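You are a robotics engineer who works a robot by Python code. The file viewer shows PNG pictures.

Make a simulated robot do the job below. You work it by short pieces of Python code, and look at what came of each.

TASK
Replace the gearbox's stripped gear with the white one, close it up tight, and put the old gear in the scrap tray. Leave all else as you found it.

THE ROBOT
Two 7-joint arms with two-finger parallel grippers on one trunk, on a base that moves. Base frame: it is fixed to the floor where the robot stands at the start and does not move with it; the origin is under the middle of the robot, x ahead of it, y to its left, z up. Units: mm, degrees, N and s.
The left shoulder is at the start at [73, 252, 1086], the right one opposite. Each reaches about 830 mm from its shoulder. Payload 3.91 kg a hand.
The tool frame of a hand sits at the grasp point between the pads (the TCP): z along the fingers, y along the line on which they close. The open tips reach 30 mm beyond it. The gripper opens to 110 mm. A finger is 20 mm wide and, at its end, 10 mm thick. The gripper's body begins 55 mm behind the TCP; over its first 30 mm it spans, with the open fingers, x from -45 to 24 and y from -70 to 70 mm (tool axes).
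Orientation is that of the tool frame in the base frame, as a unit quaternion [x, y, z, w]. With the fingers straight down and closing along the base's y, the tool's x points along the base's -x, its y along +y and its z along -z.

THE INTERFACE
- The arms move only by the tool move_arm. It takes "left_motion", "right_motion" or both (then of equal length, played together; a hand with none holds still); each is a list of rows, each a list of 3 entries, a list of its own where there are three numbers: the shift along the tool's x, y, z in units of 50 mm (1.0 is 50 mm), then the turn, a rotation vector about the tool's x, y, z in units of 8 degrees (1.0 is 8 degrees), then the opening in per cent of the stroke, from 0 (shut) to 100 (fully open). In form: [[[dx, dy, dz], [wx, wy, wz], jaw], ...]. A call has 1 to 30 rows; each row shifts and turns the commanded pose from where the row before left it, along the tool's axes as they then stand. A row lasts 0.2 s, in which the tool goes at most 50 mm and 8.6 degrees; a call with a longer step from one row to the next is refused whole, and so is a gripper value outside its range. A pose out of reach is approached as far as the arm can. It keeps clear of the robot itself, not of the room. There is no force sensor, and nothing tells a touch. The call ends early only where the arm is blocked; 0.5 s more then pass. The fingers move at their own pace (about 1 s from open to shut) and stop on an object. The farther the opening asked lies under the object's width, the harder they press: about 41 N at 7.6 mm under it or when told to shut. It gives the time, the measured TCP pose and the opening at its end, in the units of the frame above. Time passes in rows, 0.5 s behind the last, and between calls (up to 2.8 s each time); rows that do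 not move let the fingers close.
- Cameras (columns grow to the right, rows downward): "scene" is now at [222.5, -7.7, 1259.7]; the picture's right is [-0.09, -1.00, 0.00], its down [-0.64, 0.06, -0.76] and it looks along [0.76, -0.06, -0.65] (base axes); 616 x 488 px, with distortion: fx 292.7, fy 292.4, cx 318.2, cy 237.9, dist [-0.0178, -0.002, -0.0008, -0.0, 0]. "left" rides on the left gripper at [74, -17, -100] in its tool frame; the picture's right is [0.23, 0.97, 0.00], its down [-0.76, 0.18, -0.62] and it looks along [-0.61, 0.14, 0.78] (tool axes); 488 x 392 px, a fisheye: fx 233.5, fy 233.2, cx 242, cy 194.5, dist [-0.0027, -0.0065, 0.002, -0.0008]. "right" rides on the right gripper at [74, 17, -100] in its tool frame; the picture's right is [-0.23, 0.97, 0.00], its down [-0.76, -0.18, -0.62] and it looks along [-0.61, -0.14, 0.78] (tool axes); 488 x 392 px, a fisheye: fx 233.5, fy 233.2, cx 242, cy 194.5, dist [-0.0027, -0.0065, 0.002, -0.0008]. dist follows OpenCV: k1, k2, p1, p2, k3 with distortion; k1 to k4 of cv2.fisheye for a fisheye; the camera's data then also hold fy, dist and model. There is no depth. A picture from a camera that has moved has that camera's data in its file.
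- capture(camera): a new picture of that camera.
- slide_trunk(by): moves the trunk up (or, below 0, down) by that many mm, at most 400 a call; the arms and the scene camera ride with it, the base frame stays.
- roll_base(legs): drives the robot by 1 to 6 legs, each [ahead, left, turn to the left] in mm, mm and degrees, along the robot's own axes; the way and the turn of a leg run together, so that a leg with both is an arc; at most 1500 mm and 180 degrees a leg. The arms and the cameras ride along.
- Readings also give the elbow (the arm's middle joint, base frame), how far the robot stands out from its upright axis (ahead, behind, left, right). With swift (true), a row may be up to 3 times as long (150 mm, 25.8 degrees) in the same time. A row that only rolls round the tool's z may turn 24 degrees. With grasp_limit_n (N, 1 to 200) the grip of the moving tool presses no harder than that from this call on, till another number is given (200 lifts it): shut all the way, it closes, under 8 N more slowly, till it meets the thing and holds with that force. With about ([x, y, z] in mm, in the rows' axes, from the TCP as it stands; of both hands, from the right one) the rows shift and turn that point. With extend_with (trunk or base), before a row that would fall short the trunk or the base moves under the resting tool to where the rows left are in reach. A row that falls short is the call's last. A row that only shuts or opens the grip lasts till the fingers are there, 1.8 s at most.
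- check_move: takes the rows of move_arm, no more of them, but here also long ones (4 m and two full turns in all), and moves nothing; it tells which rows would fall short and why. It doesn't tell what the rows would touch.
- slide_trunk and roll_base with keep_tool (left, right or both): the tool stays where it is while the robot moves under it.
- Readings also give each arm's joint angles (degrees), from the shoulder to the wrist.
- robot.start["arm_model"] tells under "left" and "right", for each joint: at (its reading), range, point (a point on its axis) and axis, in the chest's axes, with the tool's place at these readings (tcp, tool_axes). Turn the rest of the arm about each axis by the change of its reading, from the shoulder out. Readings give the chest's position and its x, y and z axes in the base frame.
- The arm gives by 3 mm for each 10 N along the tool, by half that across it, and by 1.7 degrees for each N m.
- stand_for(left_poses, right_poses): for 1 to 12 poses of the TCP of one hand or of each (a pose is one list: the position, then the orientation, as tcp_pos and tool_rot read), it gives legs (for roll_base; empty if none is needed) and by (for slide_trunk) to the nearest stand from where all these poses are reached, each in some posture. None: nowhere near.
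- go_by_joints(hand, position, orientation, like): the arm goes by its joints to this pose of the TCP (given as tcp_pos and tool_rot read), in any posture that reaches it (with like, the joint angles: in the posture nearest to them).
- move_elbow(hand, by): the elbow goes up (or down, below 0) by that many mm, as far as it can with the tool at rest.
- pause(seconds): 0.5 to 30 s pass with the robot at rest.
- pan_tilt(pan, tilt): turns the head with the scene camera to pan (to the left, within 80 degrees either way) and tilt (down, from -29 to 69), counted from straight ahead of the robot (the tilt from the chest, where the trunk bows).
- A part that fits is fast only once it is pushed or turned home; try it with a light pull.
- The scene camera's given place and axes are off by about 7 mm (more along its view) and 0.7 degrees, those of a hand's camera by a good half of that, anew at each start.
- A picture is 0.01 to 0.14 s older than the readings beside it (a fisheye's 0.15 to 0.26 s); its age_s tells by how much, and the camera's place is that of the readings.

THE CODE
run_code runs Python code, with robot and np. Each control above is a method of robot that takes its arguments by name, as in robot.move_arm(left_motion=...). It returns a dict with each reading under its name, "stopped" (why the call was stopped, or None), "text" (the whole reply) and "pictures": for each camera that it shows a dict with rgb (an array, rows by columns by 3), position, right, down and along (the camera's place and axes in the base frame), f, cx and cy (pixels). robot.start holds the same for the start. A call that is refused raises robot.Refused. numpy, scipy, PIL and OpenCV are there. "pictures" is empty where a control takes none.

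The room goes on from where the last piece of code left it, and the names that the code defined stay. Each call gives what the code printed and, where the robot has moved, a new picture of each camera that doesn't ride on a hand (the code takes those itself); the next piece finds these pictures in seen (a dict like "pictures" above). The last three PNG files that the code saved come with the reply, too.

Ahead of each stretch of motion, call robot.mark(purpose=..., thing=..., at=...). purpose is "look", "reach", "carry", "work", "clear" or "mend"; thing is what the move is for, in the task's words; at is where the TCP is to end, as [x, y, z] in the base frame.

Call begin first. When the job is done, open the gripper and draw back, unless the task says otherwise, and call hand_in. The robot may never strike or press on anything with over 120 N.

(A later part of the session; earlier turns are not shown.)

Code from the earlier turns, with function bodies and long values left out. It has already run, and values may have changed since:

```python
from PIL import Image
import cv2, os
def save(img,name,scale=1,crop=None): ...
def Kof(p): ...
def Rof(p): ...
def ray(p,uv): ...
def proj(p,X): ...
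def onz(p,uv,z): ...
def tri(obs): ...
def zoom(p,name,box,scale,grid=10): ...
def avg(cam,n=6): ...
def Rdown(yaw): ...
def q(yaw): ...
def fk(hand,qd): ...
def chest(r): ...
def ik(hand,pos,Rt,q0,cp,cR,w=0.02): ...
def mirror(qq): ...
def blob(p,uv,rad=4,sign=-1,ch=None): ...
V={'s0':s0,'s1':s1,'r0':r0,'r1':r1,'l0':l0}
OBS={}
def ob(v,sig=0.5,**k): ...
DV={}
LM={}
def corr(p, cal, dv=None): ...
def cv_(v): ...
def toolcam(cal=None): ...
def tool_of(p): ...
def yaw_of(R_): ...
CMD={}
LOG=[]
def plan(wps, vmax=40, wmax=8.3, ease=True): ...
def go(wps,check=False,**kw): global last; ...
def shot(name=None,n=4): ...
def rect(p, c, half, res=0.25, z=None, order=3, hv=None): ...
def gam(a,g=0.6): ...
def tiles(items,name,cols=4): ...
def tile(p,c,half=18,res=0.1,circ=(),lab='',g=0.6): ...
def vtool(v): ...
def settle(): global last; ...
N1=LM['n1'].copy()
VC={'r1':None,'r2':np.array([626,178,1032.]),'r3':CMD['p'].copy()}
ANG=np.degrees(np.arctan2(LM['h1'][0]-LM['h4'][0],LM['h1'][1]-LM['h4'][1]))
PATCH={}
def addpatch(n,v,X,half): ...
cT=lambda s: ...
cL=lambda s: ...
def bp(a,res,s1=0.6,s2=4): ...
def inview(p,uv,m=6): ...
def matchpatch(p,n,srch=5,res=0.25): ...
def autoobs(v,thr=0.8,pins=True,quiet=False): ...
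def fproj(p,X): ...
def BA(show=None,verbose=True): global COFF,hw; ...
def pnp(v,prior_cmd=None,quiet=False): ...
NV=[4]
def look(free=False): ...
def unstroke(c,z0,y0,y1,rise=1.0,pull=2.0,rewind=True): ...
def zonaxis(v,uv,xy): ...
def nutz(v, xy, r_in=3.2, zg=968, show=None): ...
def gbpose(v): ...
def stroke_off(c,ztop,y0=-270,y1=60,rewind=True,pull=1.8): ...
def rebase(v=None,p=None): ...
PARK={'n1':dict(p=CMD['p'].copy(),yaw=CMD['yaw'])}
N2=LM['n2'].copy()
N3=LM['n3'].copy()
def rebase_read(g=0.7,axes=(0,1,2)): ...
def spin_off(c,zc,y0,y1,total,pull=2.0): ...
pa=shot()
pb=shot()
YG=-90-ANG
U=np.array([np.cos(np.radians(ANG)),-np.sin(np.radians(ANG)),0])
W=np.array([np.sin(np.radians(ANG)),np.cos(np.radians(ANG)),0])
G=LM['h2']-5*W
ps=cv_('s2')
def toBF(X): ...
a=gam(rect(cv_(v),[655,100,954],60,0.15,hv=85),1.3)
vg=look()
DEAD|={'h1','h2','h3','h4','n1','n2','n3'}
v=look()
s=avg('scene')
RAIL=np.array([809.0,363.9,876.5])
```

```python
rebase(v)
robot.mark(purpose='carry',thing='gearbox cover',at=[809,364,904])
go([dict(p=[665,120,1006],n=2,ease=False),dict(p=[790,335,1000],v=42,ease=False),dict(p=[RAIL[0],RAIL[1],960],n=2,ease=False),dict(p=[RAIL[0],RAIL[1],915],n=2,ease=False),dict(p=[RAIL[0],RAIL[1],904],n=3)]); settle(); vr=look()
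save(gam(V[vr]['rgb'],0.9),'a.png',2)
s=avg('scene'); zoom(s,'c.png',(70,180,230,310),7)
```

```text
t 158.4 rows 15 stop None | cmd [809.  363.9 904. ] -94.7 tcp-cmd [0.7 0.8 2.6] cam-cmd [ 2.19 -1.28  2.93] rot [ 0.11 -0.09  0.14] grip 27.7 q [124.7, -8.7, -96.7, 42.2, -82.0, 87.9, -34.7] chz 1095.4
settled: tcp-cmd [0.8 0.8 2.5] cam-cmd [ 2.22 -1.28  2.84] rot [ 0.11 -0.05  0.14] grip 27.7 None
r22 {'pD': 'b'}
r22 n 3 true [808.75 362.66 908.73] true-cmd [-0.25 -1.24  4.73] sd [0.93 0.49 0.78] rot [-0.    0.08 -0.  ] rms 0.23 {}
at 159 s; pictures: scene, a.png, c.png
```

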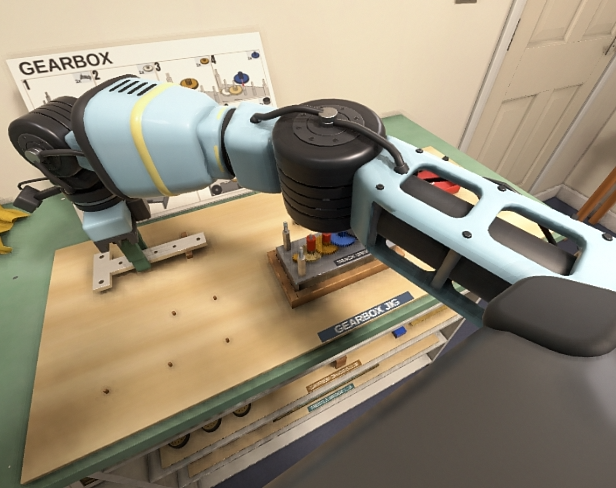

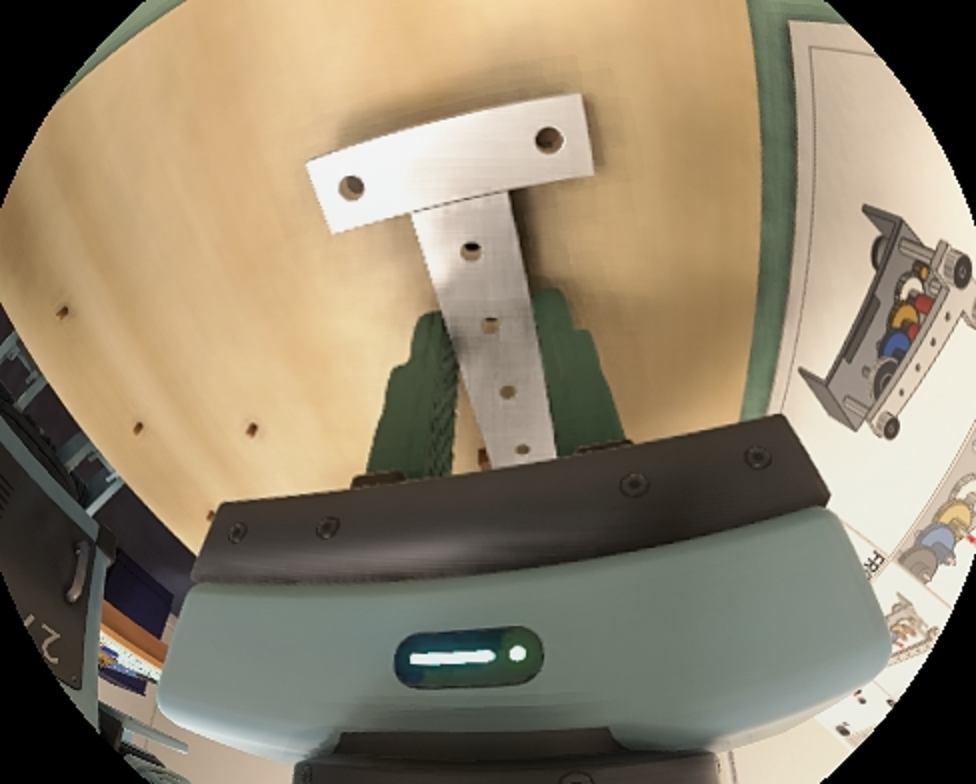

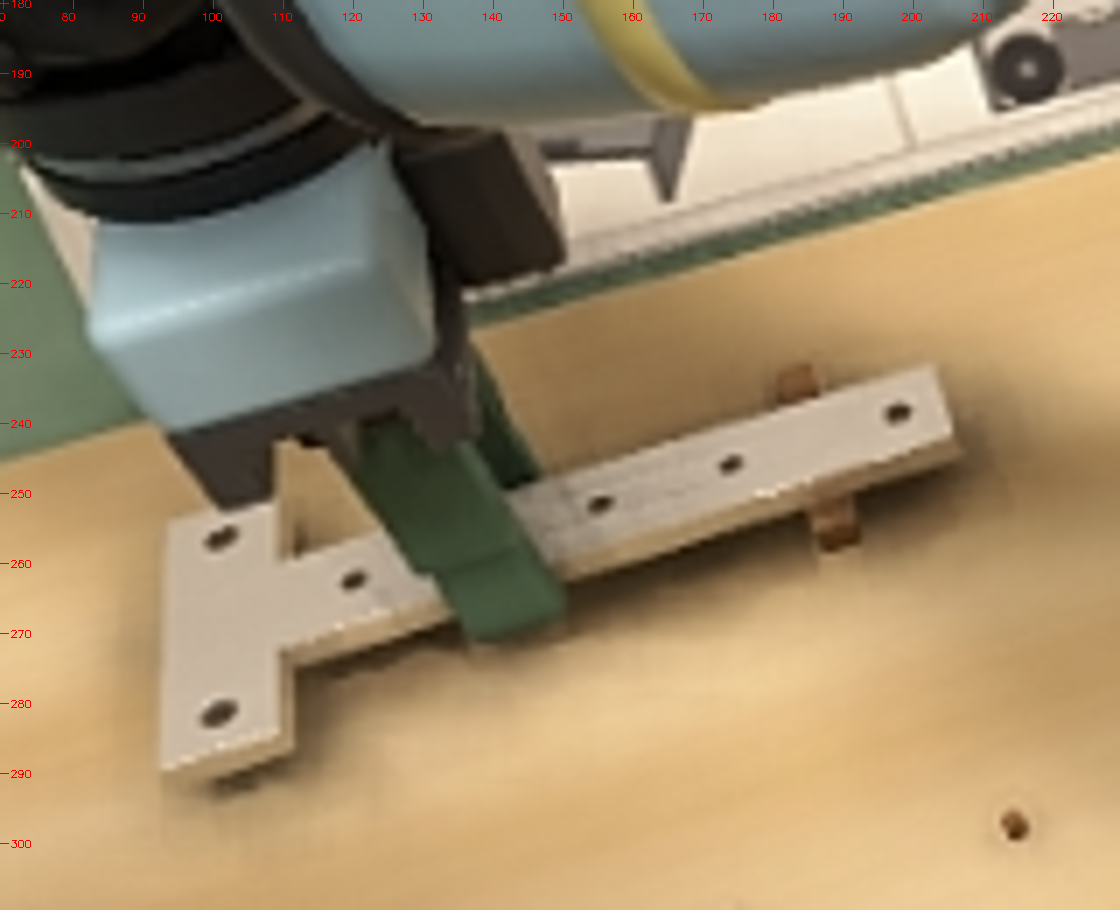

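```python
print(last['right_elbow'])
go([dict(p=CMD['p']+[0,0,-2.8],n=2)]); settle(); vr=look()
tiles([gam(V['r22']['rgb'],0.9),gam(V[vr]['rgb'],0.9)],'b.png',2)
for n in('pA','pB','pD'): print(n,OBS.get(('r22',n)),OBS.get((vr,n)))
```

```text
[594.6, 146.5, 1101.5]
t 159.5 rows 2 stop None | cmd [809.  363.9 901.2] -94.7 tcp-cmd [0.7 0.8 5.3] cam-cmd [ 2.25 -1.26  5.62] rot [ 0.12 -0.07  0.14] grip 27.7 q [124.7, -8.6, -96.7, 42.3, -82.0, 87.9, -34.7] chz 1095.5
settled: tcp-cmd [0.7 0.8 5.3] cam-cmd [ 2.23 -1.35  5.62] rot [ 0.13 -0.06  0.13] grip 27.7 None
r23 {'pD': 'b'}
r23 n 3 true [808.78 362.63 908.73] true-cmd [-0.22 -1.27  7.53] sd [0.93 0.49 0.78] rot [-0.01  0.08 -0.01] rms 0.24 {}
pA (array([ 31.39, 155.42]), 0.5) (array([ 31.27, 155.59]), 0.5)
pB (array([ 68.83, 213.28]), 0.5) (array([ 68.89, 213.25]), 0.5)
pD (array([125.83, 214.19]), 0.5) (array([125.81, 214.25]), 0.5)
at 160 s; pictures: scene, b.png
```

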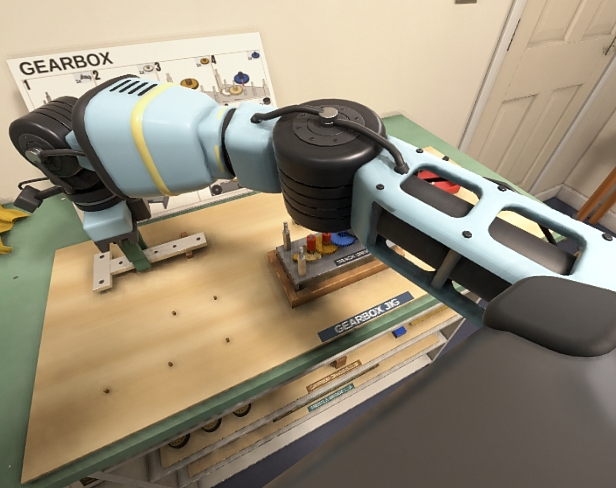

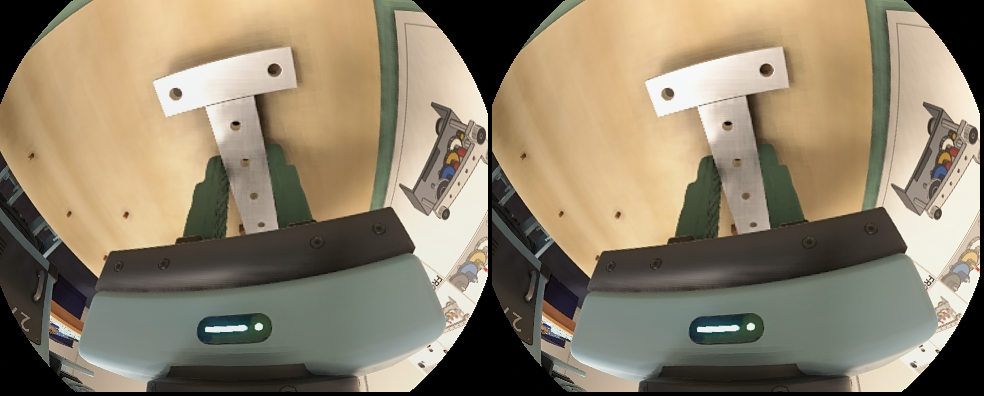

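```python
rebase(p=[809.3,363.3,901.2])
robot.mark(purpose='clear',thing='gearbox cover',at=[809,364,950])
go([dict(p=[809.3,363.3,906.2],n=1),dict(jaw=44,n=1)]); pb=shot(); PARK['cover']=dict(p=np.array([809.3,363.3,906.9]),yaw=CMD['yaw']); COVREF=pb
H1,H2,H3,H4=[LM[n].copy() for n in('h1','h2','h3','h4')]
robot.mark(purpose='reach',thing='spacer',at=[653,130,965])
go([dict(p=[806,360,950],n=2,ease=False),dict(p=[770,305,1000],n=2,ease=False),dict(p=[H1[0]+1,H1[1]+12,1003],jaw=34,v=45)]); settle(); v=look(); vo=v
save(gam(V[v]['rgb'],0.9),'a.png',2)
zoom(gam(V[v]['rgb'],0.8),'b.png',(170,70,310,230),7)
s=avg('scene'); V['s3']=s; DV['s3']=np.zeros(6); autoobs('s3'); pnp('s3',quiet=True); zoom(s,'c.png',(265,190,405,300),8)
```

```text
t 160.7 rows 2 stop None | cmd [809.3 363.3 906.2] -94.7 tcp-cmd [ 0.5  0.9 -0.7] cam-cmd [ 1.08 -0.82  0.63] rot [0.06 0.01 0.27] grip 43.8 q [124.6, -8.4, -96.7, 42.9, -82.1, 87.7, -34.3] chz 1095.3
t 163.2 rows 10 stop None | cmd [ 653.85  141.74 1003.  ] -94.7 tcp-cmd [1.95 3.06 0.4 ] cam-cmd [2.92 0.07 0.64] rot [0.05 0.   0.41] grip 33.5 q [137.0, 42.0, -90.7, 112.0, -75.0, 94.7, -14.7] chz 1093.9
settled: tcp-cmd [2.15 3.06 0.1 ] cam-cmd [ 1.93  0.83 -0.18] rot [-0.13  0.14  0.21] grip 33.5 None
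r24 {'T2': 0.81, 'L0': 0.98, 'L1': 0.95, 'L2': 0.94, 'L3': 0.95, 'k1': 0.99, 'k2': 0.99, 'k3': 0.99}
r24 n 8 true [ 654.92  143.76 1001.57] true-cmd [ 1.07  2.02 -1.43] sd [0.4  0.35 0.43] rot [0.02 0.01 0.13] rms 0.63 {'T2': (-1.0, -2.2)}
s3 {'T0': 0.85, 'T1': 0.84, 'T2': 0.84, 'T3': 0.87, 'L0': 0.98, 'L1': 0.97, 'L2': 0.97, 'L3': 0.96, 'L4': 0.95, 'k2': 0.97, 'k3': 0.97, 'pA': 'b', 'pB': 'b', 'pC': 'b', 'pD': 'b', 'pE': 'b', 'pR': 'b'}
at 164 s; pictures: scene, a.png, b.png, c.png
```

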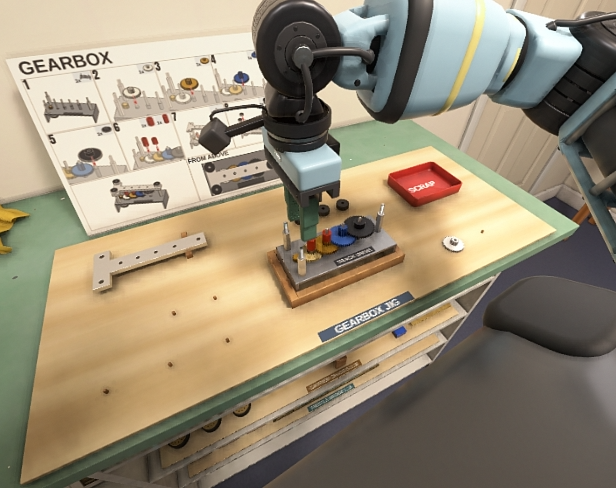

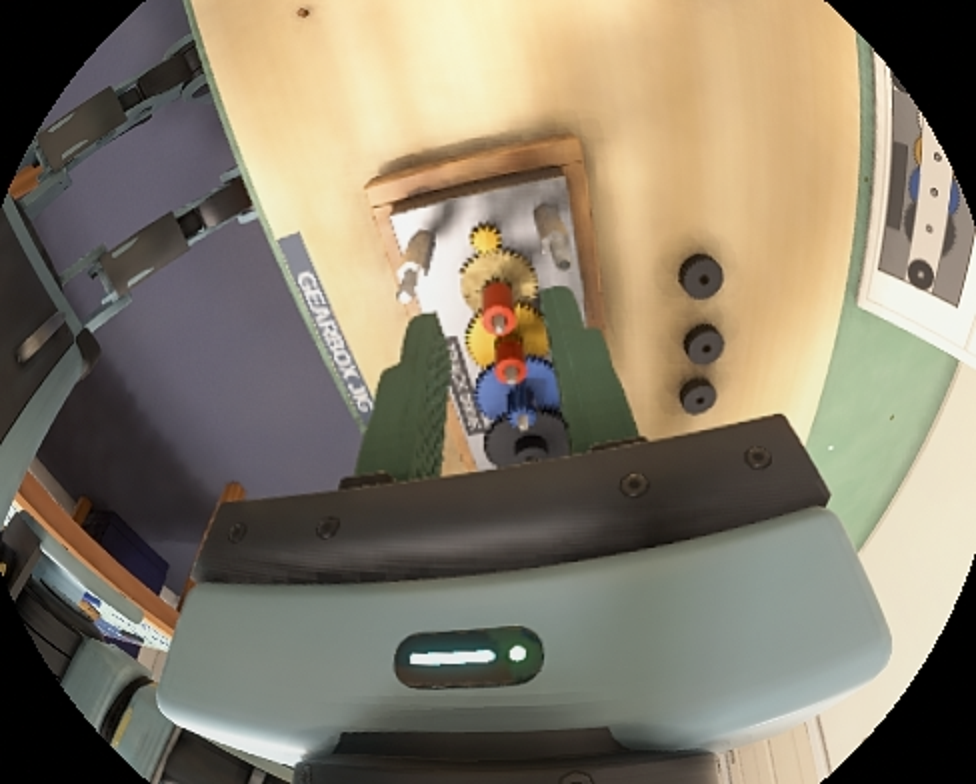

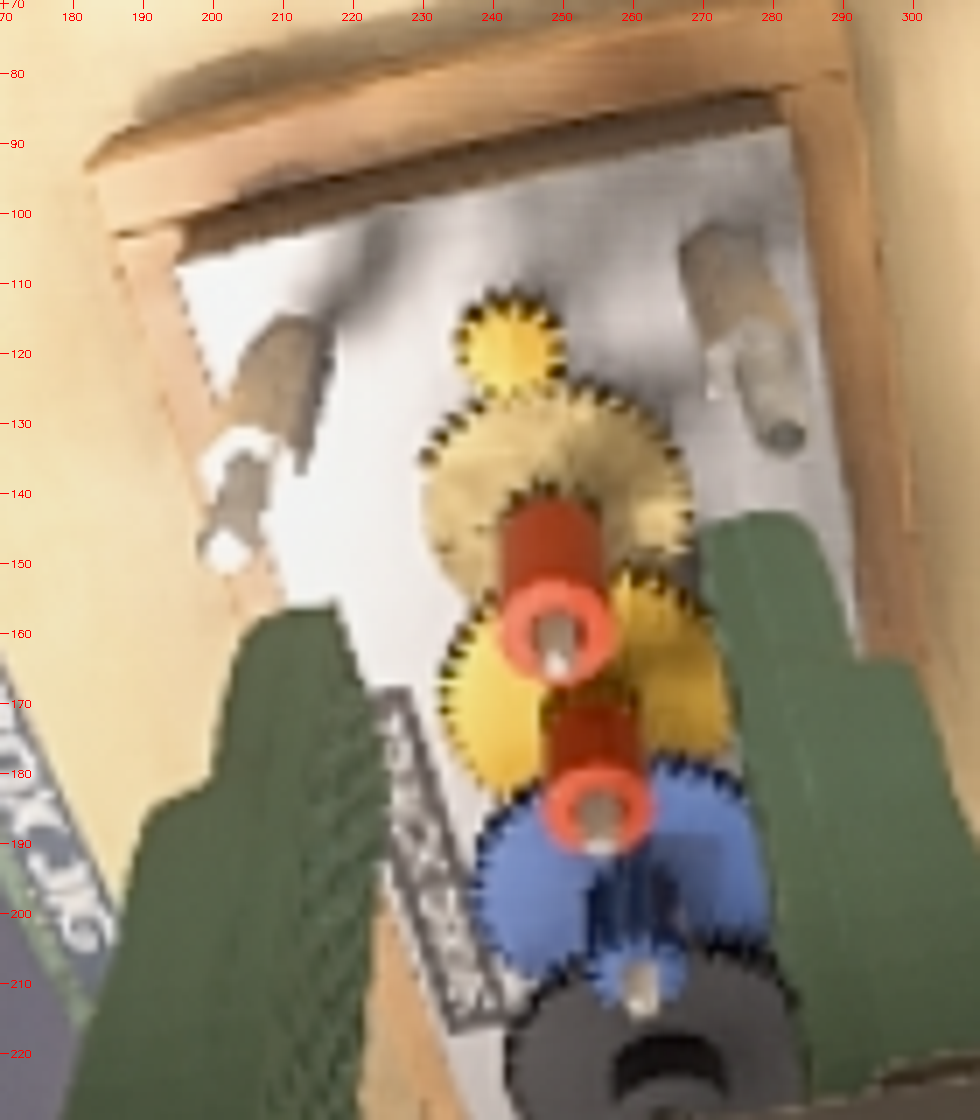

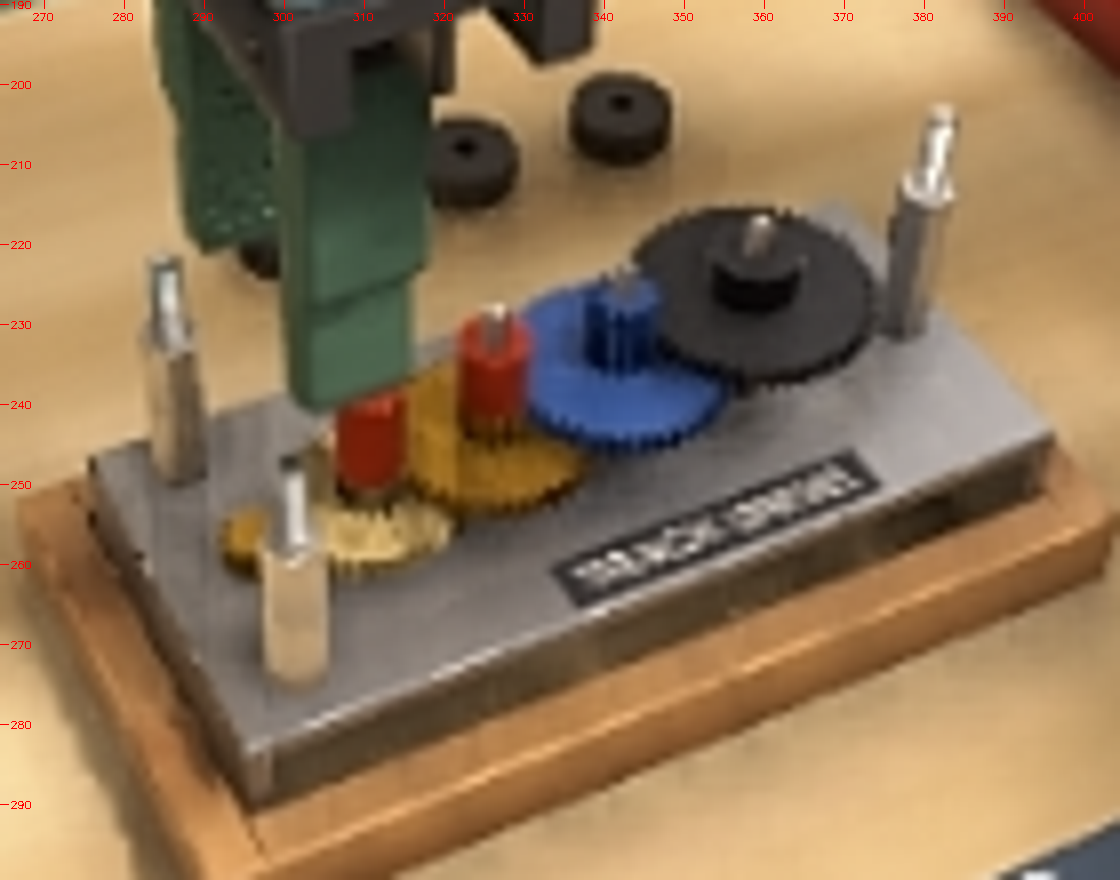

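```python
del OBS['r24','T2']; pnp('r24')
for nm,v_,uv,H in [('sp1','r24',(249.3,159.7),H1),('tip1','r24',(249.4,164.5),H1),('sp2','r24',(255,185),H2),('sp2','s3',(326.3,231),H2),('tip2','s3',(326.6,228),H2),('bluep','r24',(260.8,208.7),H3),('bluep','s3',(342.3,226),H3),('blackh','s3',(359,222),H4),('tip4','s3',(359.6,217.3),H4),('old','r24',(249,142),H1),('st1','r24',(202.3,148.6),N1),('st2','r24',(281.7,131.8),N2),('st1','s3',(301,247),N1),('st3','s3',(382.3,204),N3)]:
    print(nm,v_,zonaxis(v_,uv,H),H[:2])
def overlay(v,circles,box,scale,name=None,g=0.7,col=(0,255,0)):
    p=cv_(v) if isinstance(v,str) else v; x0,y0,x1,y1=box
    a=np.array(Image.fromarray(gam(p['rgb'],g)).crop(box).resize(((x1-x0)*scale,(y1-y0)*scale),Image.BICUBIC)).copy()
    for c,z,r_ in circles:
        t=np.linspace(0,2*np.pi,max(12,int(r_*3)),endpoint=False); uv=fproj(p,np.c_[c[0]+r_*np.cos(t),c[1]+r_*np.sin(t),np.full(len(t),z)])
        for u in uv: cv2.circle(a,(int(round((u[0]-x0+.5)*scale-.5)),int(round((u[1]-y0+.5)*scale-.5))),1,col,-1)
    if name: Image.fromarray(a).save(name)
    return a
MOD=[(H1,946,6.5),(H1,914,19.5),(H1,923,7),(H2,946,6.5),(H2,921,21.5),(H2,930,7),(H3,928,23),(H3,946,7),(H4,936,26),(H4,946,9)]
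overlay('r24',MOD,(205,100,305,230),8,'a.png'); overlay('s3',MOD,(285,205,385,275),12,'b.png')
pnp('r12',None,True); overlay('r12',MOD,(40,140,140,280),7,'c.png')
```

```text
r24 n 7 true [ 655.48  143.65 1002.16] true-cmd [ 1.63  1.91 -0.84] sd [0.41 0.35 0.41] rot [0.07 0.07 0.09] rms 0.14 {}
sp1 r24 [653.64 129.54 944.62] [652.85 129.74]
tip1 r24 [653.55 129.56 952.06] [652.85 129.74]
sp2 r24 [651.21 103.91 944.75] [650.87 103.98]
sp2 s3 [651.06 104.26 947.61] [650.87 103.98]
tip2 s3 [650.93 104.07 953.81] [650.87 103.98]
bluep r24 [649.16  76.26 945.5 ] [648.64  76.37]
bluep s3 [649.03  76.86 946.29] [648.64  76.37]
blackh s3 [646.16  47.09 942.87] [646.09  47.01]
tip4 s3 [646.29  47.23 952.65] [646.09  47.01]
old r24 [654.14 129.42 911.89] [652.85 129.74]
st1 r24 [627.99 159.01 963.95] [628.26 158.8 ]
st2 r24 [683.25 155.38 964.72] [683.22 155.37]
st1 s3 [628.31 158.89 964.55] [628.26 158.8 ]
st3 s3 [643.37   7.4  964.45] [643.28   7.32]
at 164 s; pictures: a.png, b.png, c.png
```

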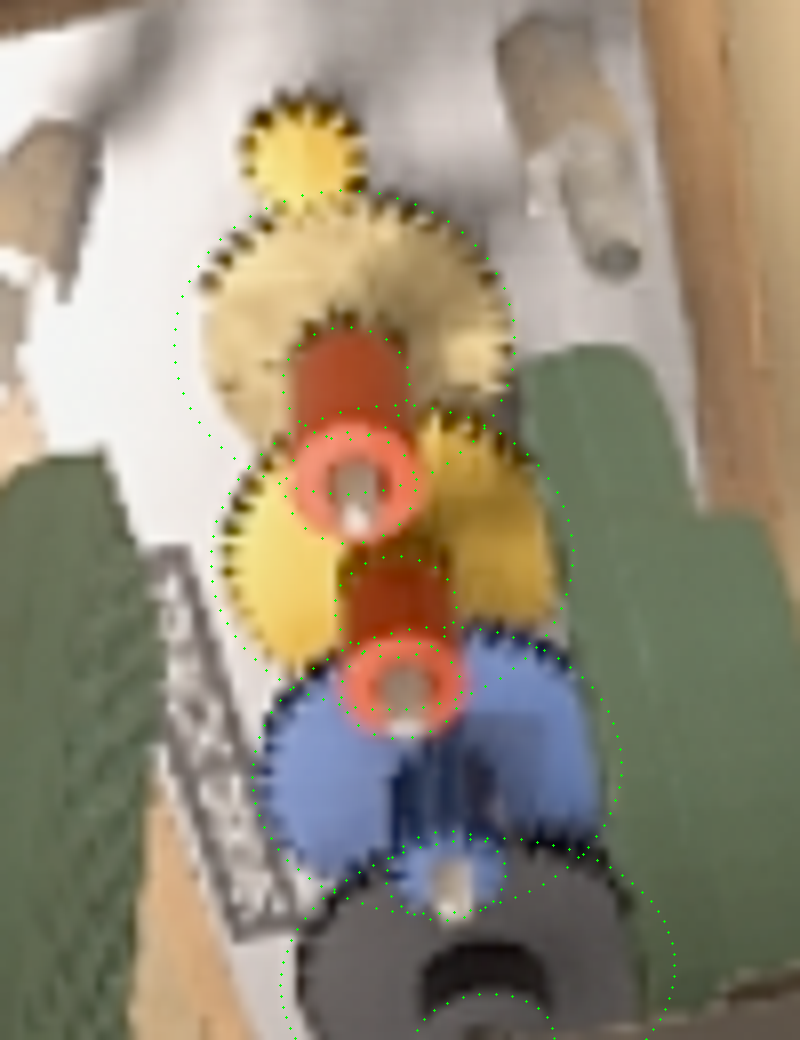

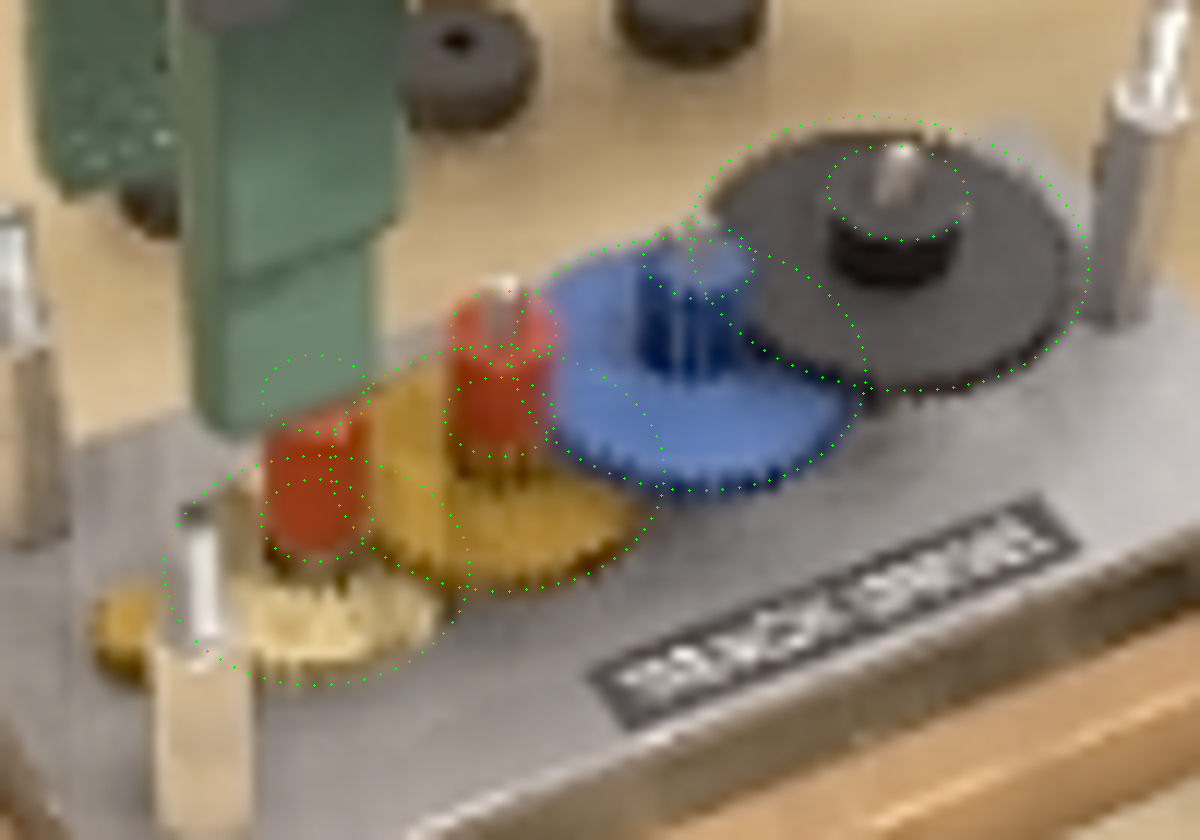

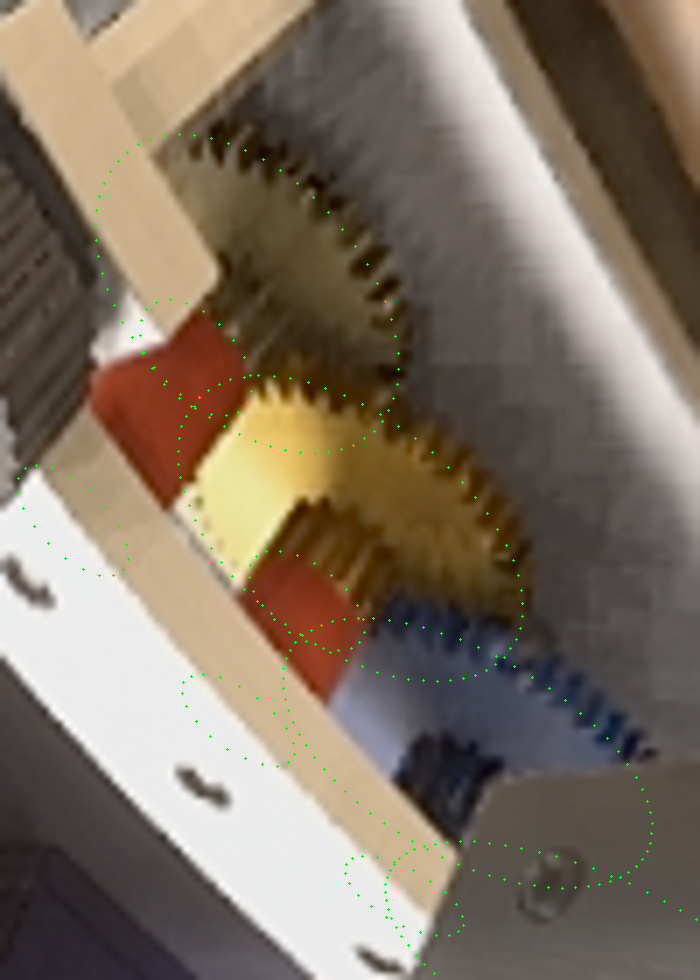

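```python
ob('r24',cFL=(194.5,107.5),cBL=(282,87.5),st1=(202.3,148.6),st2=(281.7,131.8),mp=(242.3,118.7))
ob('s3',cFL=(295.3,283.4),cBL=(275.7,247),cFR=(396.7,243.8),st1=(301,247),st2=(285,222.5),st3=(382.3,204))
ob('r1',cFL=(203.5,120.5),cBL=(216.5,178.5),cFR=(83.5,149.5)); ob('r17',cFR=(204.7,148.7),cBR=(289.7,137.5)); ob('r4',cFL=(267.5,136)); ob('r14',st1=(329.7,146.3))
# views in which the gearbox was pulled at, or the cover was loose, are left out
for k in list(OBS):
    if k[0] in('r5','r7','r9','r10','r22','r23') or (k[1][0]=='h' and k[0] in('r17','r18','r19','r20','s2')): del OBS[k]
for k in VC: VC[k]=None
import time; t0=time.time(); BA(); print(time.time()-t0)
```

```text
l0 [ 0.44 -0.03 -0.38  0.01 -0.    0.01]  rms 0.1 {}
r0 [ 1.31  0.64 -0.31 -0.01 -0.01 -0.02]  rms 0.2 {}
r1 [ 0.6   0.34  1.31 -0.02  0.02  0.1 ]  rms 0.21 {}
r11 [-0.58 -1.62  0.8  -0.01  0.03 -0.06]  rms 0.05 {}
r12 [ 0.02  0.96 -0.89 -0.02 -0.03 -0.03]  rms 0.11 {}
r13 [-0.1   0.23  0.25 -0.01 -0.02 -0.  ]  rms 0.1 {}
r14 [ 0.07 -0.59 -0.56 -0.04  0.   -0.04]  rms 0.09 {}
r15 [-0.9   0.48  0.46  0.03  0.07 -0.02]  rms 0.09 {}
r16 [ 0.78 -0.2  -0.4  -0.05 -0.03 -0.01]  rms 0.06 {}
r17 [-0.37  0.08 -0.21 -0.01 -0.02  0.01]  rms 0.1 {}
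r18 [-0.64  0.46  0.8   0.01  0.05  0.04]  rms 0.08 {}
r19 [-1.   -0.28  0.06 -0.04  0.04  0.04]  rms 0.05 {}
r2 [-0.31  0.47 -0.1   0.03 -0.01 -0.02]  rms 0.15 {}
r20 [-0.13  0.12 -0.5  -0.02 -0.05 -0.03]  rms 0.05 {}
r21 [ 0.58  0.85 -0.18  0.04 -0.03 -0.  ]  rms 0.04 {}
r24 [ 0.27  0.22 -0.28  0.02 -0.04  0.09]  rms 0.15 {}
r3 [ 0.81 -0.8   0.52  0.02  0.08  0.04]  rms 0.13 {}
r4 [ 1.   -0.6  -0.78 -0.05 -0.07  0.03]  rms 0.18 {}
r6 [-0.89 -0.94  0.07  0.02 -0.03 -0.07]  rms 0.15 {}
r8 [ 0.21  0.01  0.19  0.08  0.01 -0.07]  rms 0.11 {}
s0 [-0.25  0.9   0.02  0.01  0.    0.  ]  rms 0.2 {}
s1 [-0.16  0.2   0.19 -0.   -0.03 -0.01]  rms 0.13 {}
s2 [ 0.08 -0.27 -0.12 -0.    0.03  0.01]  rms 0.4 {'T2': (-2.1, 0.7)}
s3 [-0.06 -0.2  -0.08 -0.02  0.01  0.  ]  rms 0.23 {'T2': (-1.2, 0.4)}
fing [-0.1  0.4 -0.5  0.2  2.5  0.1  1.4  0.1 -0.6  0.7  1.7 -0.3 -0.7  0.6  1.4 -0.5  2.2  2. ] 9.51913774471467
cal r [-2.89 -0.03 -8.12 -0.05 -0.02  0.1 ] [0.3  0.33 0.55 0.07 0.09 0.11] COFF [0. 0. 0.] cam in tool [  79.61   14.84 -106.33]
L0 [548.44 174.89 868.61] [0.37 0.36 0.73]
L1 [545.92 143.34 868.81] [0.36 0.34 0.73]
L2 [543.64 114.9  868.85] [0.36 0.33 0.73]
L3 [541.4   86.57 868.89] [0.38 0.35 0.73]
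L4 [539.15  58.22 868.96] [0.4  0.38 0.74]
Lbl [553.89 177.31 868.63] [0.46 0.45 0.9 ]
Lbr [541.45  18.73 868.27] [0.61 0.73 1.09]
Lfl [538.86 178.31 868.02] [0.48 0.47 0.9 ]
Lfr [526.05  20.33 868.71] [0.63 0.74 1.09]
T0 [619.33 100.42 908.76] [0.25 0.25 0.67]
T1 [617.82  81.3  908.61] [0.27 0.26 0.69]
T2 [616.18  62.13 909.34] [0.29 0.3  0.74]
T3 [614.73  42.93 908.71] [0.33 0.37 0.78]
Tbl [625.64 106.6  908.55] [0.35 0.34 0.88]
Tbr [620.09  37.33 908.51] [0.59 0.63 1.22]
Tfl [614.07 107.5  908.58] [0.35 0.34 0.87]
Tfr [608.53  38.29 908.31] [0.55 0.62 1.19]
cBL [696.8  169.21 907.16] [0.67 0.57 1.48]
cFL [618.03 175.69 907.41] [0.4  0.39 0.94]
cFR [603.43  -2.44 906.87] [0.54 0.82 1.21]
h1 [653.51 129.28 954.93] [0.29 0.28 0.68]
h2 [651.55 103.49 954.86] [0.29 0.27 0.67]
h3 [649.36  75.8  954.75] [0.31 0.29 0.73]
h4 [646.65  46.36 954.97] [0.71 0.63 1.12]
k1 [764.63  87.9  883.86] [1.86 1.89 4.13]
k2 [764.69  38.41 882.75] [1.18 1.61 2.36]
k3 [759.53  -4.37 882.8 ] [1.1  1.92 2.21]
n1 [628.35 159.6  967.82] [0.35 0.35 0.7 ]
n2 [683.91 154.95 967.73] [0.36 0.35 0.69]
n3 [643.78   6.53 968.14] [0.48 0.47 0.73]
pA [618.71 437.69 869.91] [0.9  1.11 1.17]
pB [612.43 362.94 870.52] [0.73 0.82 1.06]
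pC [606.67 288.62 870.47] [0.5  0.58 0.85]
pD [685.63 341.79 870.7 ] [1.31 0.89 1.6 ]
pE [681.34 282.49 870.15] [0.63 0.6  1.01]
pR [ 567.64 -194.47  869.86] [1.09 1.28 1.32]
st1 [628.55 159.34 966.24] [0.37 0.39 0.76]
st2 [683.82 154.36 964.06] [0.55 0.69 1.32]
1.8372950553894043
at 164 s; pictures: none, as the robot has not moved
```

```python
for k in [('s2','T2'),('s3','T2')]: OBS.pop(k,None)
BA(show=['T2'],verbose=False)
for n in('k1','k2','k3'): LM[n]=onz(cv_('r19'),OBS['r19',n][0],881.8)
PATCH['cFL']=('r24',5); PATCH['cBL']=('r24',5)
S=[None]+[LM[n].copy() for n in('h1','h2','h3','h4')]
def look(free=False,thr=0.86):
    NV[0]+=1; v='r%d'%NV[0]; shot(v); DV[v]=np.zeros(6); VC[v]=None
    autoobs(v,thr,quiet=True); pnp(v,None,True); autoobs(v,thr,quiet=True)
    for it in range(3):
        pnp(v,None,True); ns=[n for (w,n) in OBS if w==v]
        if not ns: break
        e=[np.abs(proj(cv_(v),LM[n])-OBS[v,n][0]).max() for n in ns]
        if max(e)>1.0: del OBS[v,ns[int(np.argmax(e))]]
        else: break
    print([n for (w,n) in OBS if w==v]); pnp(v); return v
def crop(v,box=(195,105,305,215),sc=8,g=0.75):
    p=V[v] if isinstance(v,str) else v
    return np.array(Image.fromarray(gam(p['rgb'],g)).crop(box).resize(((box[2]-box[0])*sc,(box[3]-box[1])*sc),Image.BICUBIC))
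pnp('r24',None,True); rebase('r24'); YG=-94.65
go([dict(p=[S[1][0],S[1][1],985],jaw=28,n=2,ease=False),dict(p=[S[1][0],S[1][1],963],n=3)]); settle(); v=look()
overlay(v,[(S[1],946.3,6.3),(S[2],946.3,6.3),(S[1],913.8,19),(S[1],953.8,1.2)],(185,90,315,220),8,'a.png')
```

```text
T2 [616.23  62.11 908.74] [0.29 0.3  0.76]
t 164.9 rows 5 stop None | cmd [653.49 129.29 963.  ] -94.7 tcp-cmd [-0.09  0.01  0.7 ] cam-cmd [ 0.48 -0.71  2.4 ] rot [0.06 0.18 0.26] grip 27.5 q [134.6, 45.0, -94.0, 115.0, -78.7, 91.1, -15.4] chz 1093.8
settled: tcp-cmd [-0.09  0.11  1.1 ] cam-cmd [ 0.45 -0.58  2.86] rot [0.07 0.14 0.26] grip 27.5 None
['L0', 'L1', 'L2', 'L3', 'L4', 'k1', 'k2', 'k3', 'cBL']
r25 n 9 true [653.41 127.69 965.02] true-cmd [-0.08 -1.59  2.02] sd [0.27 0.23 0.3 ] rot [-0.01  0.06  0.05] rms 0.12 {}
at 165 s; pictures: scene, a.png
```

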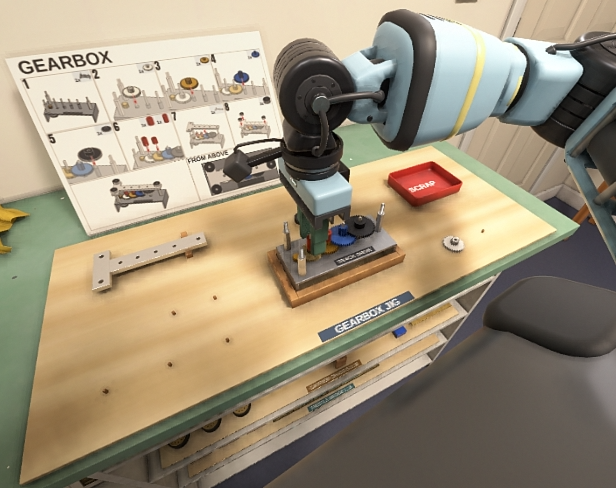

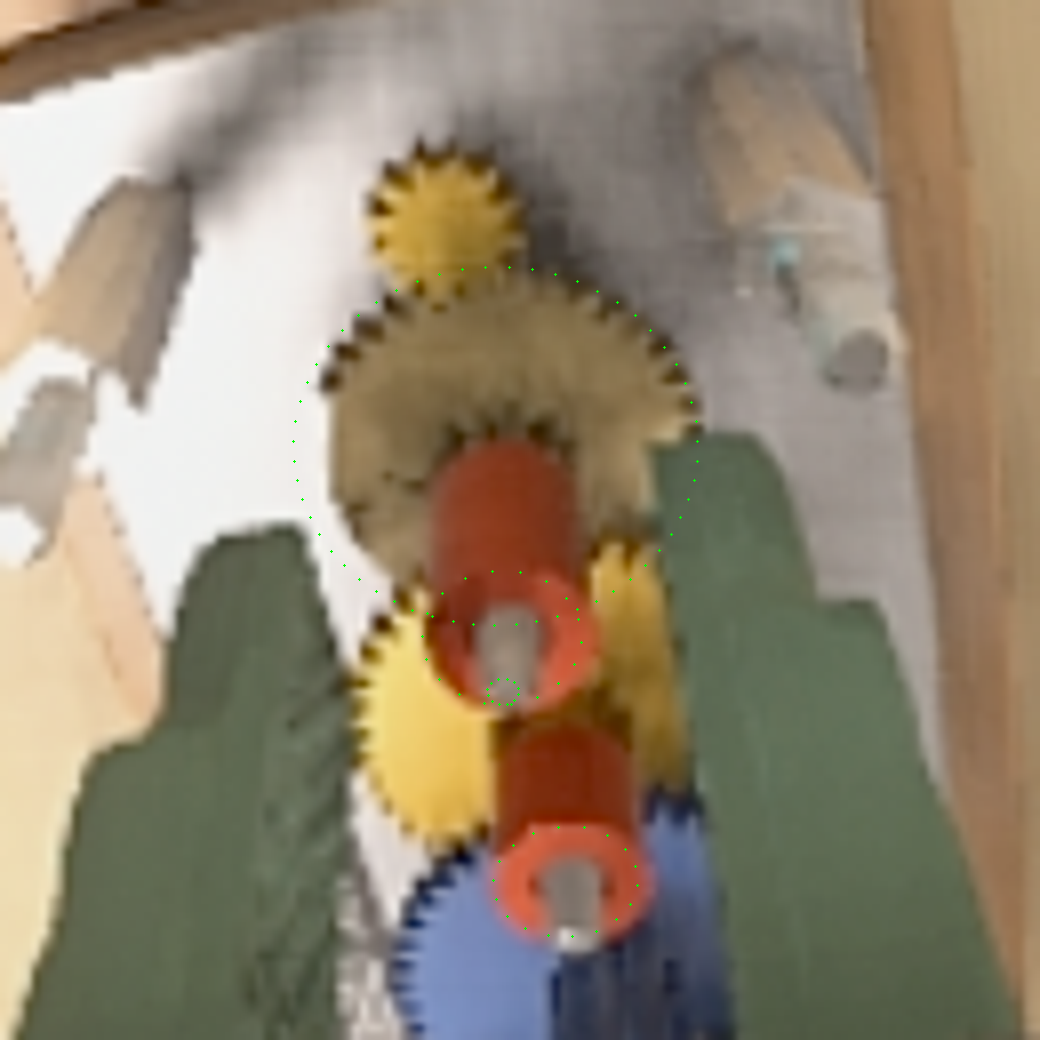

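```python
TEACH={}
rebase(v)
robot.mark(purpose='reach',thing='spacer',at=[653.5,129.3,963])
go([dict(p=[S[1][0]+0.2,S[1][1],963],n=2,jaw=20),dict(jaw=0,n=1)]); settle(); v=look(); TEACH['sp1']=v
robot.mark(purpose='carry',thing='spacer',at=[715,228,910])
go([dict(p=CMD['p']+[0,0,42],v=12)]); settle(); v2=look()
tiles([crop(v,sc=5),crop(v2,sc=5)],'a.png',2)
s=avg('scene'); V['s4']=s; DV['s4']=np.zeros(6); autoobs('s4',0.83); pnp('s4',quiet=True); zoom(s,'c.png',(265,190,405,300),8)
```

```text
t 166.4 rows 3 stop None | cmd [653.69 129.29 963.  ] -94.7 tcp-cmd [-0.89  0.31 -1.2 ] cam-cmd [ 0.43 -1.87 -0.52] rot [-0.09  0.14  0.26] grip 12.6 q [134.3, 45.0, -94.1, 115.0, -79.0, 91.0, -15.4] chz 1093.8
settled: tcp-cmd [-0.99  0.41 -1.2 ] cam-cmd [ 0.46 -1.9  -0.61] rot [-0.11  0.13  0.26] grip 12.6 None
['L0', 'L1', 'L2', 'L3', 'L4', 'k1', 'k2', 'cBL']
r26 n 8 true [654.08 127.99 962.36] true-cmd [ 0.38 -1.3  -0.64] sd [0.27 0.23 0.31] rot [0.04 0.07 0.03] rms 0.12 {}
t 168.3 rows 5 stop None | cmd [ 653.69  129.29 1005.  ] -94.7 tcp-cmd [-1.39  2.31 -2.4 ] cam-cmd [-1.43  0.78 -1.66] rot [0.11 0.2  0.28] grip 12.6 q [137.6, 44.1, -91.0, 113.2, -74.6, 95.1, -15.6] chz 1093.8
settled: tcp-cmd [-1.29  2.31 -2.5 ] cam-cmd [-1.3   0.74 -1.74] rot [0.08 0.17 0.27] grip 12.6 None
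['L0', 'L1', 'L2', 'L3', 'L4', 'k1', 'k2', 'k3', 'cFL', 'cBL']
r27 n 10 true [ 652.83  129.8  1003.24] true-cmd [-0.87  0.51 -1.76] sd [0.31 0.29 0.35] rot [-0.04  0.03  0.03] rms 0.21 {}
s4 {'T0': 0.85, 'T1': 0.84, 'T2': 0.84, 'T3': 0.87, 'L0': 0.99, 'L1': 0.97, 'L2': 0.97, 'L3': 0.97, 'L4': 0.95, 'k3': 0.96, 'pA': 'b', 'pB': 'b', 'pC': 'b', 'pD': 'b', 'pE': 'b', 'pR': 'b'}
at 169 s; pictures: scene, a.png, c.png
```

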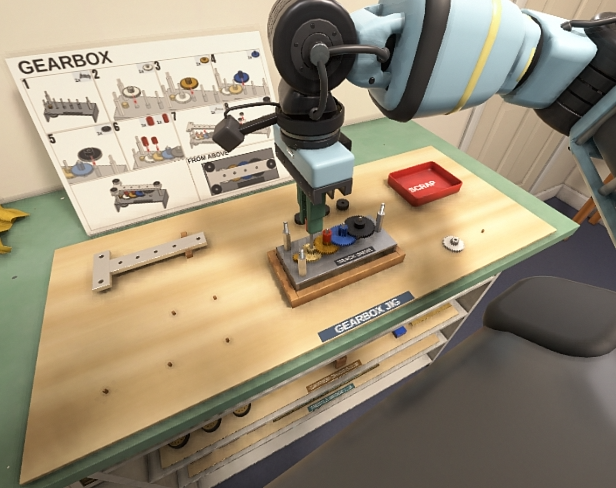

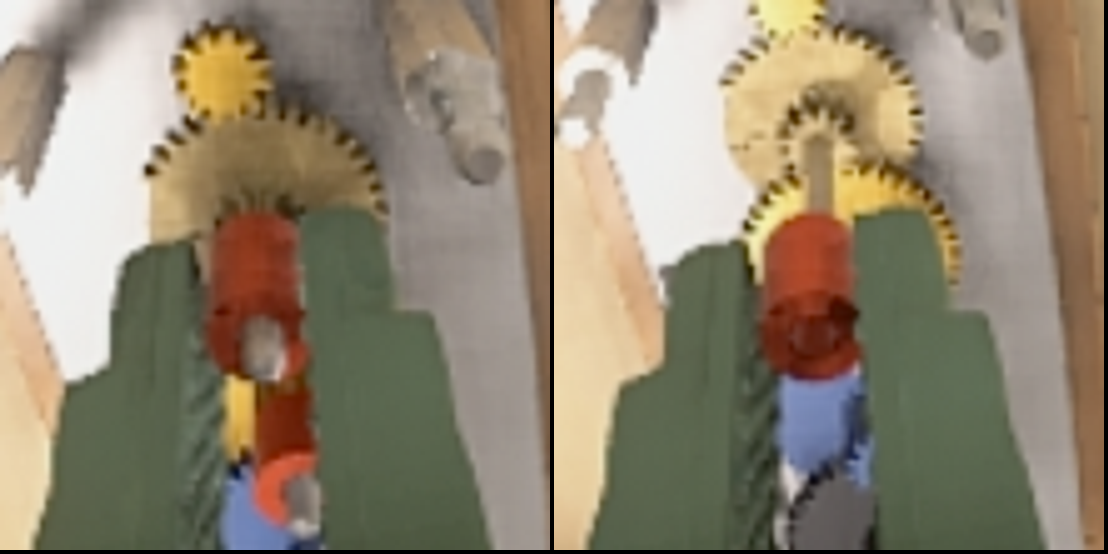

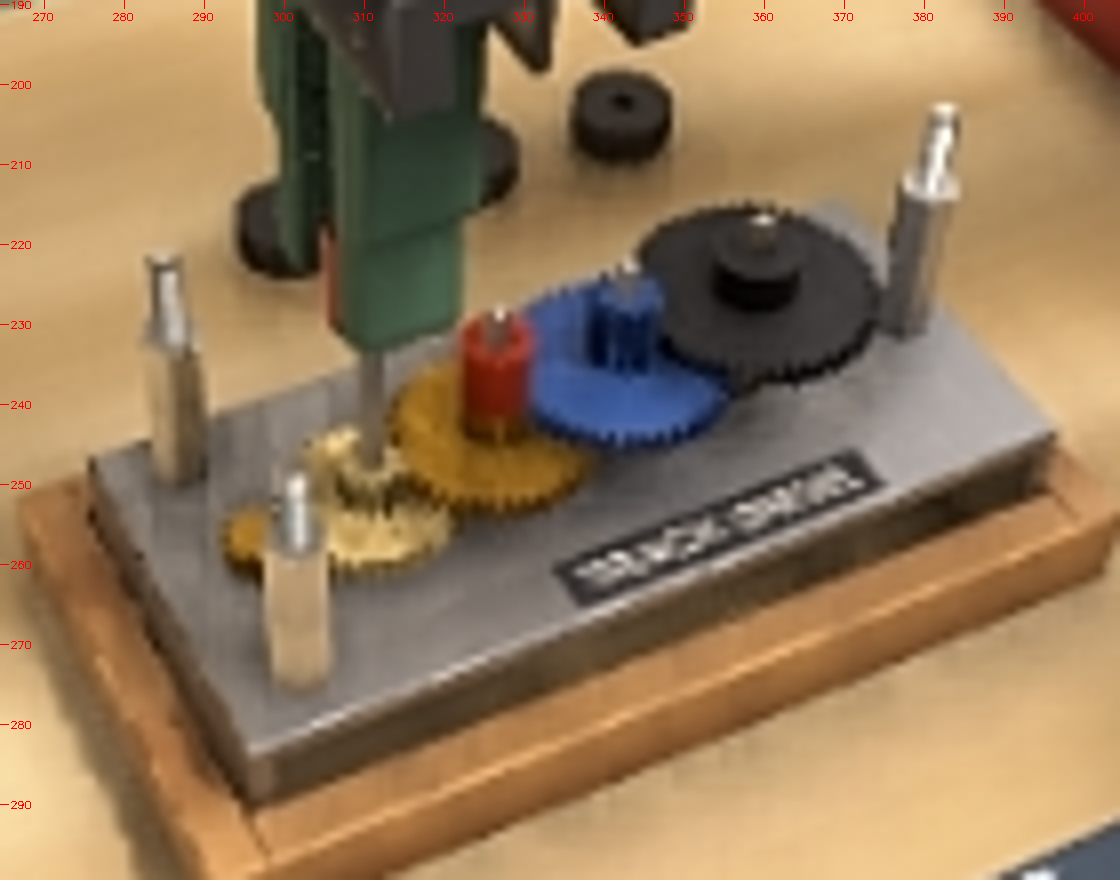

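```python
rows=[]
for v in sorted([v for v in V if v[0]=='r' and int(v[1:])>=2],key=lambda s:int(s[1:])):
    if v in('r5','r7','r9','r10','r22','r23','r12'): continue
    pc=tool_of(V[v])[0]; yw=yaw_of(tool_of(V[v])[1])
    i=int(np.argmin([np.linalg.norm(l['cam']-pc)+abs((l['cmd']['yaw']-yw+180)%360-180) for l in LOG])); l=LOG[i]
    t=vtool(v)[0]; p,Rm,_=fk('right',l['q']); f=l['chest'][0]+l['chest'][1]@p; f0=LOG[0]['chest'][0]+LOG[0]['chest'][1]@p
    print(v,i,'true-cmd',t-l['cmd']['p'],'tcp-true',l['tcp']-t,'cam-true',pc-t,'fk-true',f-t,'fk0-true',f0-t,'chest',l['chest'][0])
```

```text
r2 0 true-cmd [ 0.83 -0.48  0.59] tcp-true [-0.13  2.98 -0.69] cam-true [ 0.33 -0.47  0.11] fk-true [-0.17  1.72 -0.88] fk0-true [-0.17  1.72 -0.88] chest [ 251.9  315.3 1096.1]
r3 2 true-cmd [-0.36 -0.05  0.14] tcp-true [ 0.9   0.32 -0.94] cam-true [-0.81  0.79 -0.51] fk-true [ 0.74  1.17 -0.47] fk0-true [0.77 1.17 0.25] chest [ 251.9  315.3 1095.6]
r4 3 true-cmd [ 0.26  0.02 -0.22] tcp-true [ 0.58 -0.05 -0.38] cam-true [-1.    0.59  0.83] fk-true [ 1.42 -0.08  0.58] fk0-true [ 1.4   0.54 -0.65] chest [ 251.8  314.7 1097.1]
r6 6 true-cmd [ 0.55  0.55 -0.43] tcp-true [0.38 0.12 1.53] cam-true [ 0.9   0.93 -0.02] fk-true [ 1.36  0.52 -0.38] fk0-true [ 0.96  0.91 -3.4 ] chest [ 252.   314.9 1098.2]
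r8 9 true-cmd [-0.09 -0.05 -0.6 ] tcp-true [-0.17  0.82 -0.85] cam-true [-0.21 -0.02 -0.13] fk-true [ 1.68  1.69 -0.34] fk0-true [0.46 1.2  4.32] chest [ 253.5  315.8 1093. ]
r11 14 true-cmd [0.59 0.73 2.78] tcp-true [-0.15  1.14 -0.82] cam-true [ 0.59  1.62 -0.74] fk-true [ 1.55  0.54 -0.2 ] fk0-true [ 1.07  1.03 -2.37] chest [ 252.2  314.8 1097.7]
r13 18 true-cmd [-0.08 -2.68 -0.95] tcp-true [ 0.76  1.01 -0.25] cam-true [ 0.1  -0.23 -0.26] fk-true [ 0.29  1.32 -1.88] fk0-true [ 1.23  1.12 -1.37] chest [ 250.9  315.5 1095.5]
r14 19 true-cmd [0.07 0.39 1.17] tcp-true [ 0.31  1.04 -0.77] cam-true [-0.07  0.59  0.55] fk-true [ 0.46  1.39 -1.31] fk0-true [ 1.47  1.19 -0.87] chest [ 250.8  315.5 1095.5]
r15 28 true-cmd [0.99 0.22 6.  ] tcp-true [-0.51  1.11 -1.67] cam-true [ 0.93 -0.46 -0.45] fk-true [-0.06  0.09 -1.18] fk0-true [-0.42  0.59  2.98] chest [ 252.6  314.8 1093.6]
r16 31 true-cmd [ 2.19 -1.5  -1.31] tcp-true [ 0.83  0.29 -0.89] cam-true [-0.75  0.22  0.4 ] fk-true [0.51 1.04 0.92] fk0-true [0.79 0.84 0.54] chest [ 251.7  315.5 1096.8]
r17 41 true-cmd [ 1.44 -0.83  0.61] tcp-true [-0.02  0.61 -0.82] cam-true [ 0.29 -0.1   0.16] fk-true [-0.75  0.92 -0.66] fk0-true [-0.19  0.96  1.13] chest [ 251.4  315.2 1094.8]
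r18 42 true-cmd [ 0.76 -1.71 -0.8 ] tcp-true [-0.38  0.75  0.14] cam-true [ 0.56 -0.48 -0.83] fk-true [-0.99  0.58 -0.89] fk0-true [-0.38  0.77  0.91] chest [ 251.4  315.1 1094.8]
r19 45 true-cmd [ 0.64 -0.64  0.86] tcp-true [-0.32  1.84 -0.86] cam-true [ 1.02  0.27 -0.1 ] fk-true [ 0.33  1.24 -1.14] fk0-true [ 0.44  1.44 -4.12] chest [ 251.5  315.1 1098.2]
r20 46 true-cmd [ 1.75 -1.43  0.76] tcp-true [-0.83  1.23 -1.06] cam-true [ 0.14 -0.12  0.47] fk-true [ 0.13  1.39 -0.03] fk0-true [ 0.34  1.59 -3.06] chest [ 251.4  315.1 1098.2]
r21 47 true-cmd [ 1.06 -0.97  0.23] tcp-true [-0.64  0.98 -0.93] cam-true [-0.58 -0.85  0.15] fk-true [-0.43  1.75 -0.65] fk0-true [-0.18  1.95 -3.63] chest [ 251.4  315.1 1098.2]
r24 51 true-cmd [ 2.21  1.05 -0.4 ] tcp-true [-0.26  2.01  0.8 ] cam-true [-0.28 -0.22  0.23] fk-true [ 0.32  1.27 -1.14] fk0-true [0.14 1.36 1.71] chest [ 252.2  315.2 1093.9]
r25 52 true-cmd [-0.08 -1.59  2.02] tcp-true [-0.01  1.61 -1.32] cam-true [0.53 1.01 0.85] fk-true [ 0.92  2.35 -0.99] fk0-true [0.23 1.85 2.43] chest [ 252.9  315.8 1093.8]
r26 53 true-cmd [ 0.38 -1.3  -0.64] tcp-true [-1.28  1.61 -0.56] cam-true [ 0.08 -0.6   0.03] fk-true [ 0.43  1.78 -0.85] fk0-true [-0.14  1.27  2.53] chest [ 252.8  315.8 1093.8]
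r27 54 true-cmd [-0.87  0.51 -1.76] tcp-true [-0.53  1.8  -0.64] cam-true [-0.43  0.23  0.02] fk-true [-0.01  2.3  -0.81] fk0-true [-0.7   1.9   2.58] chest [ 252.8  315.7 1093.8]
at 169 s; pictures: none, as the robot has not moved
```

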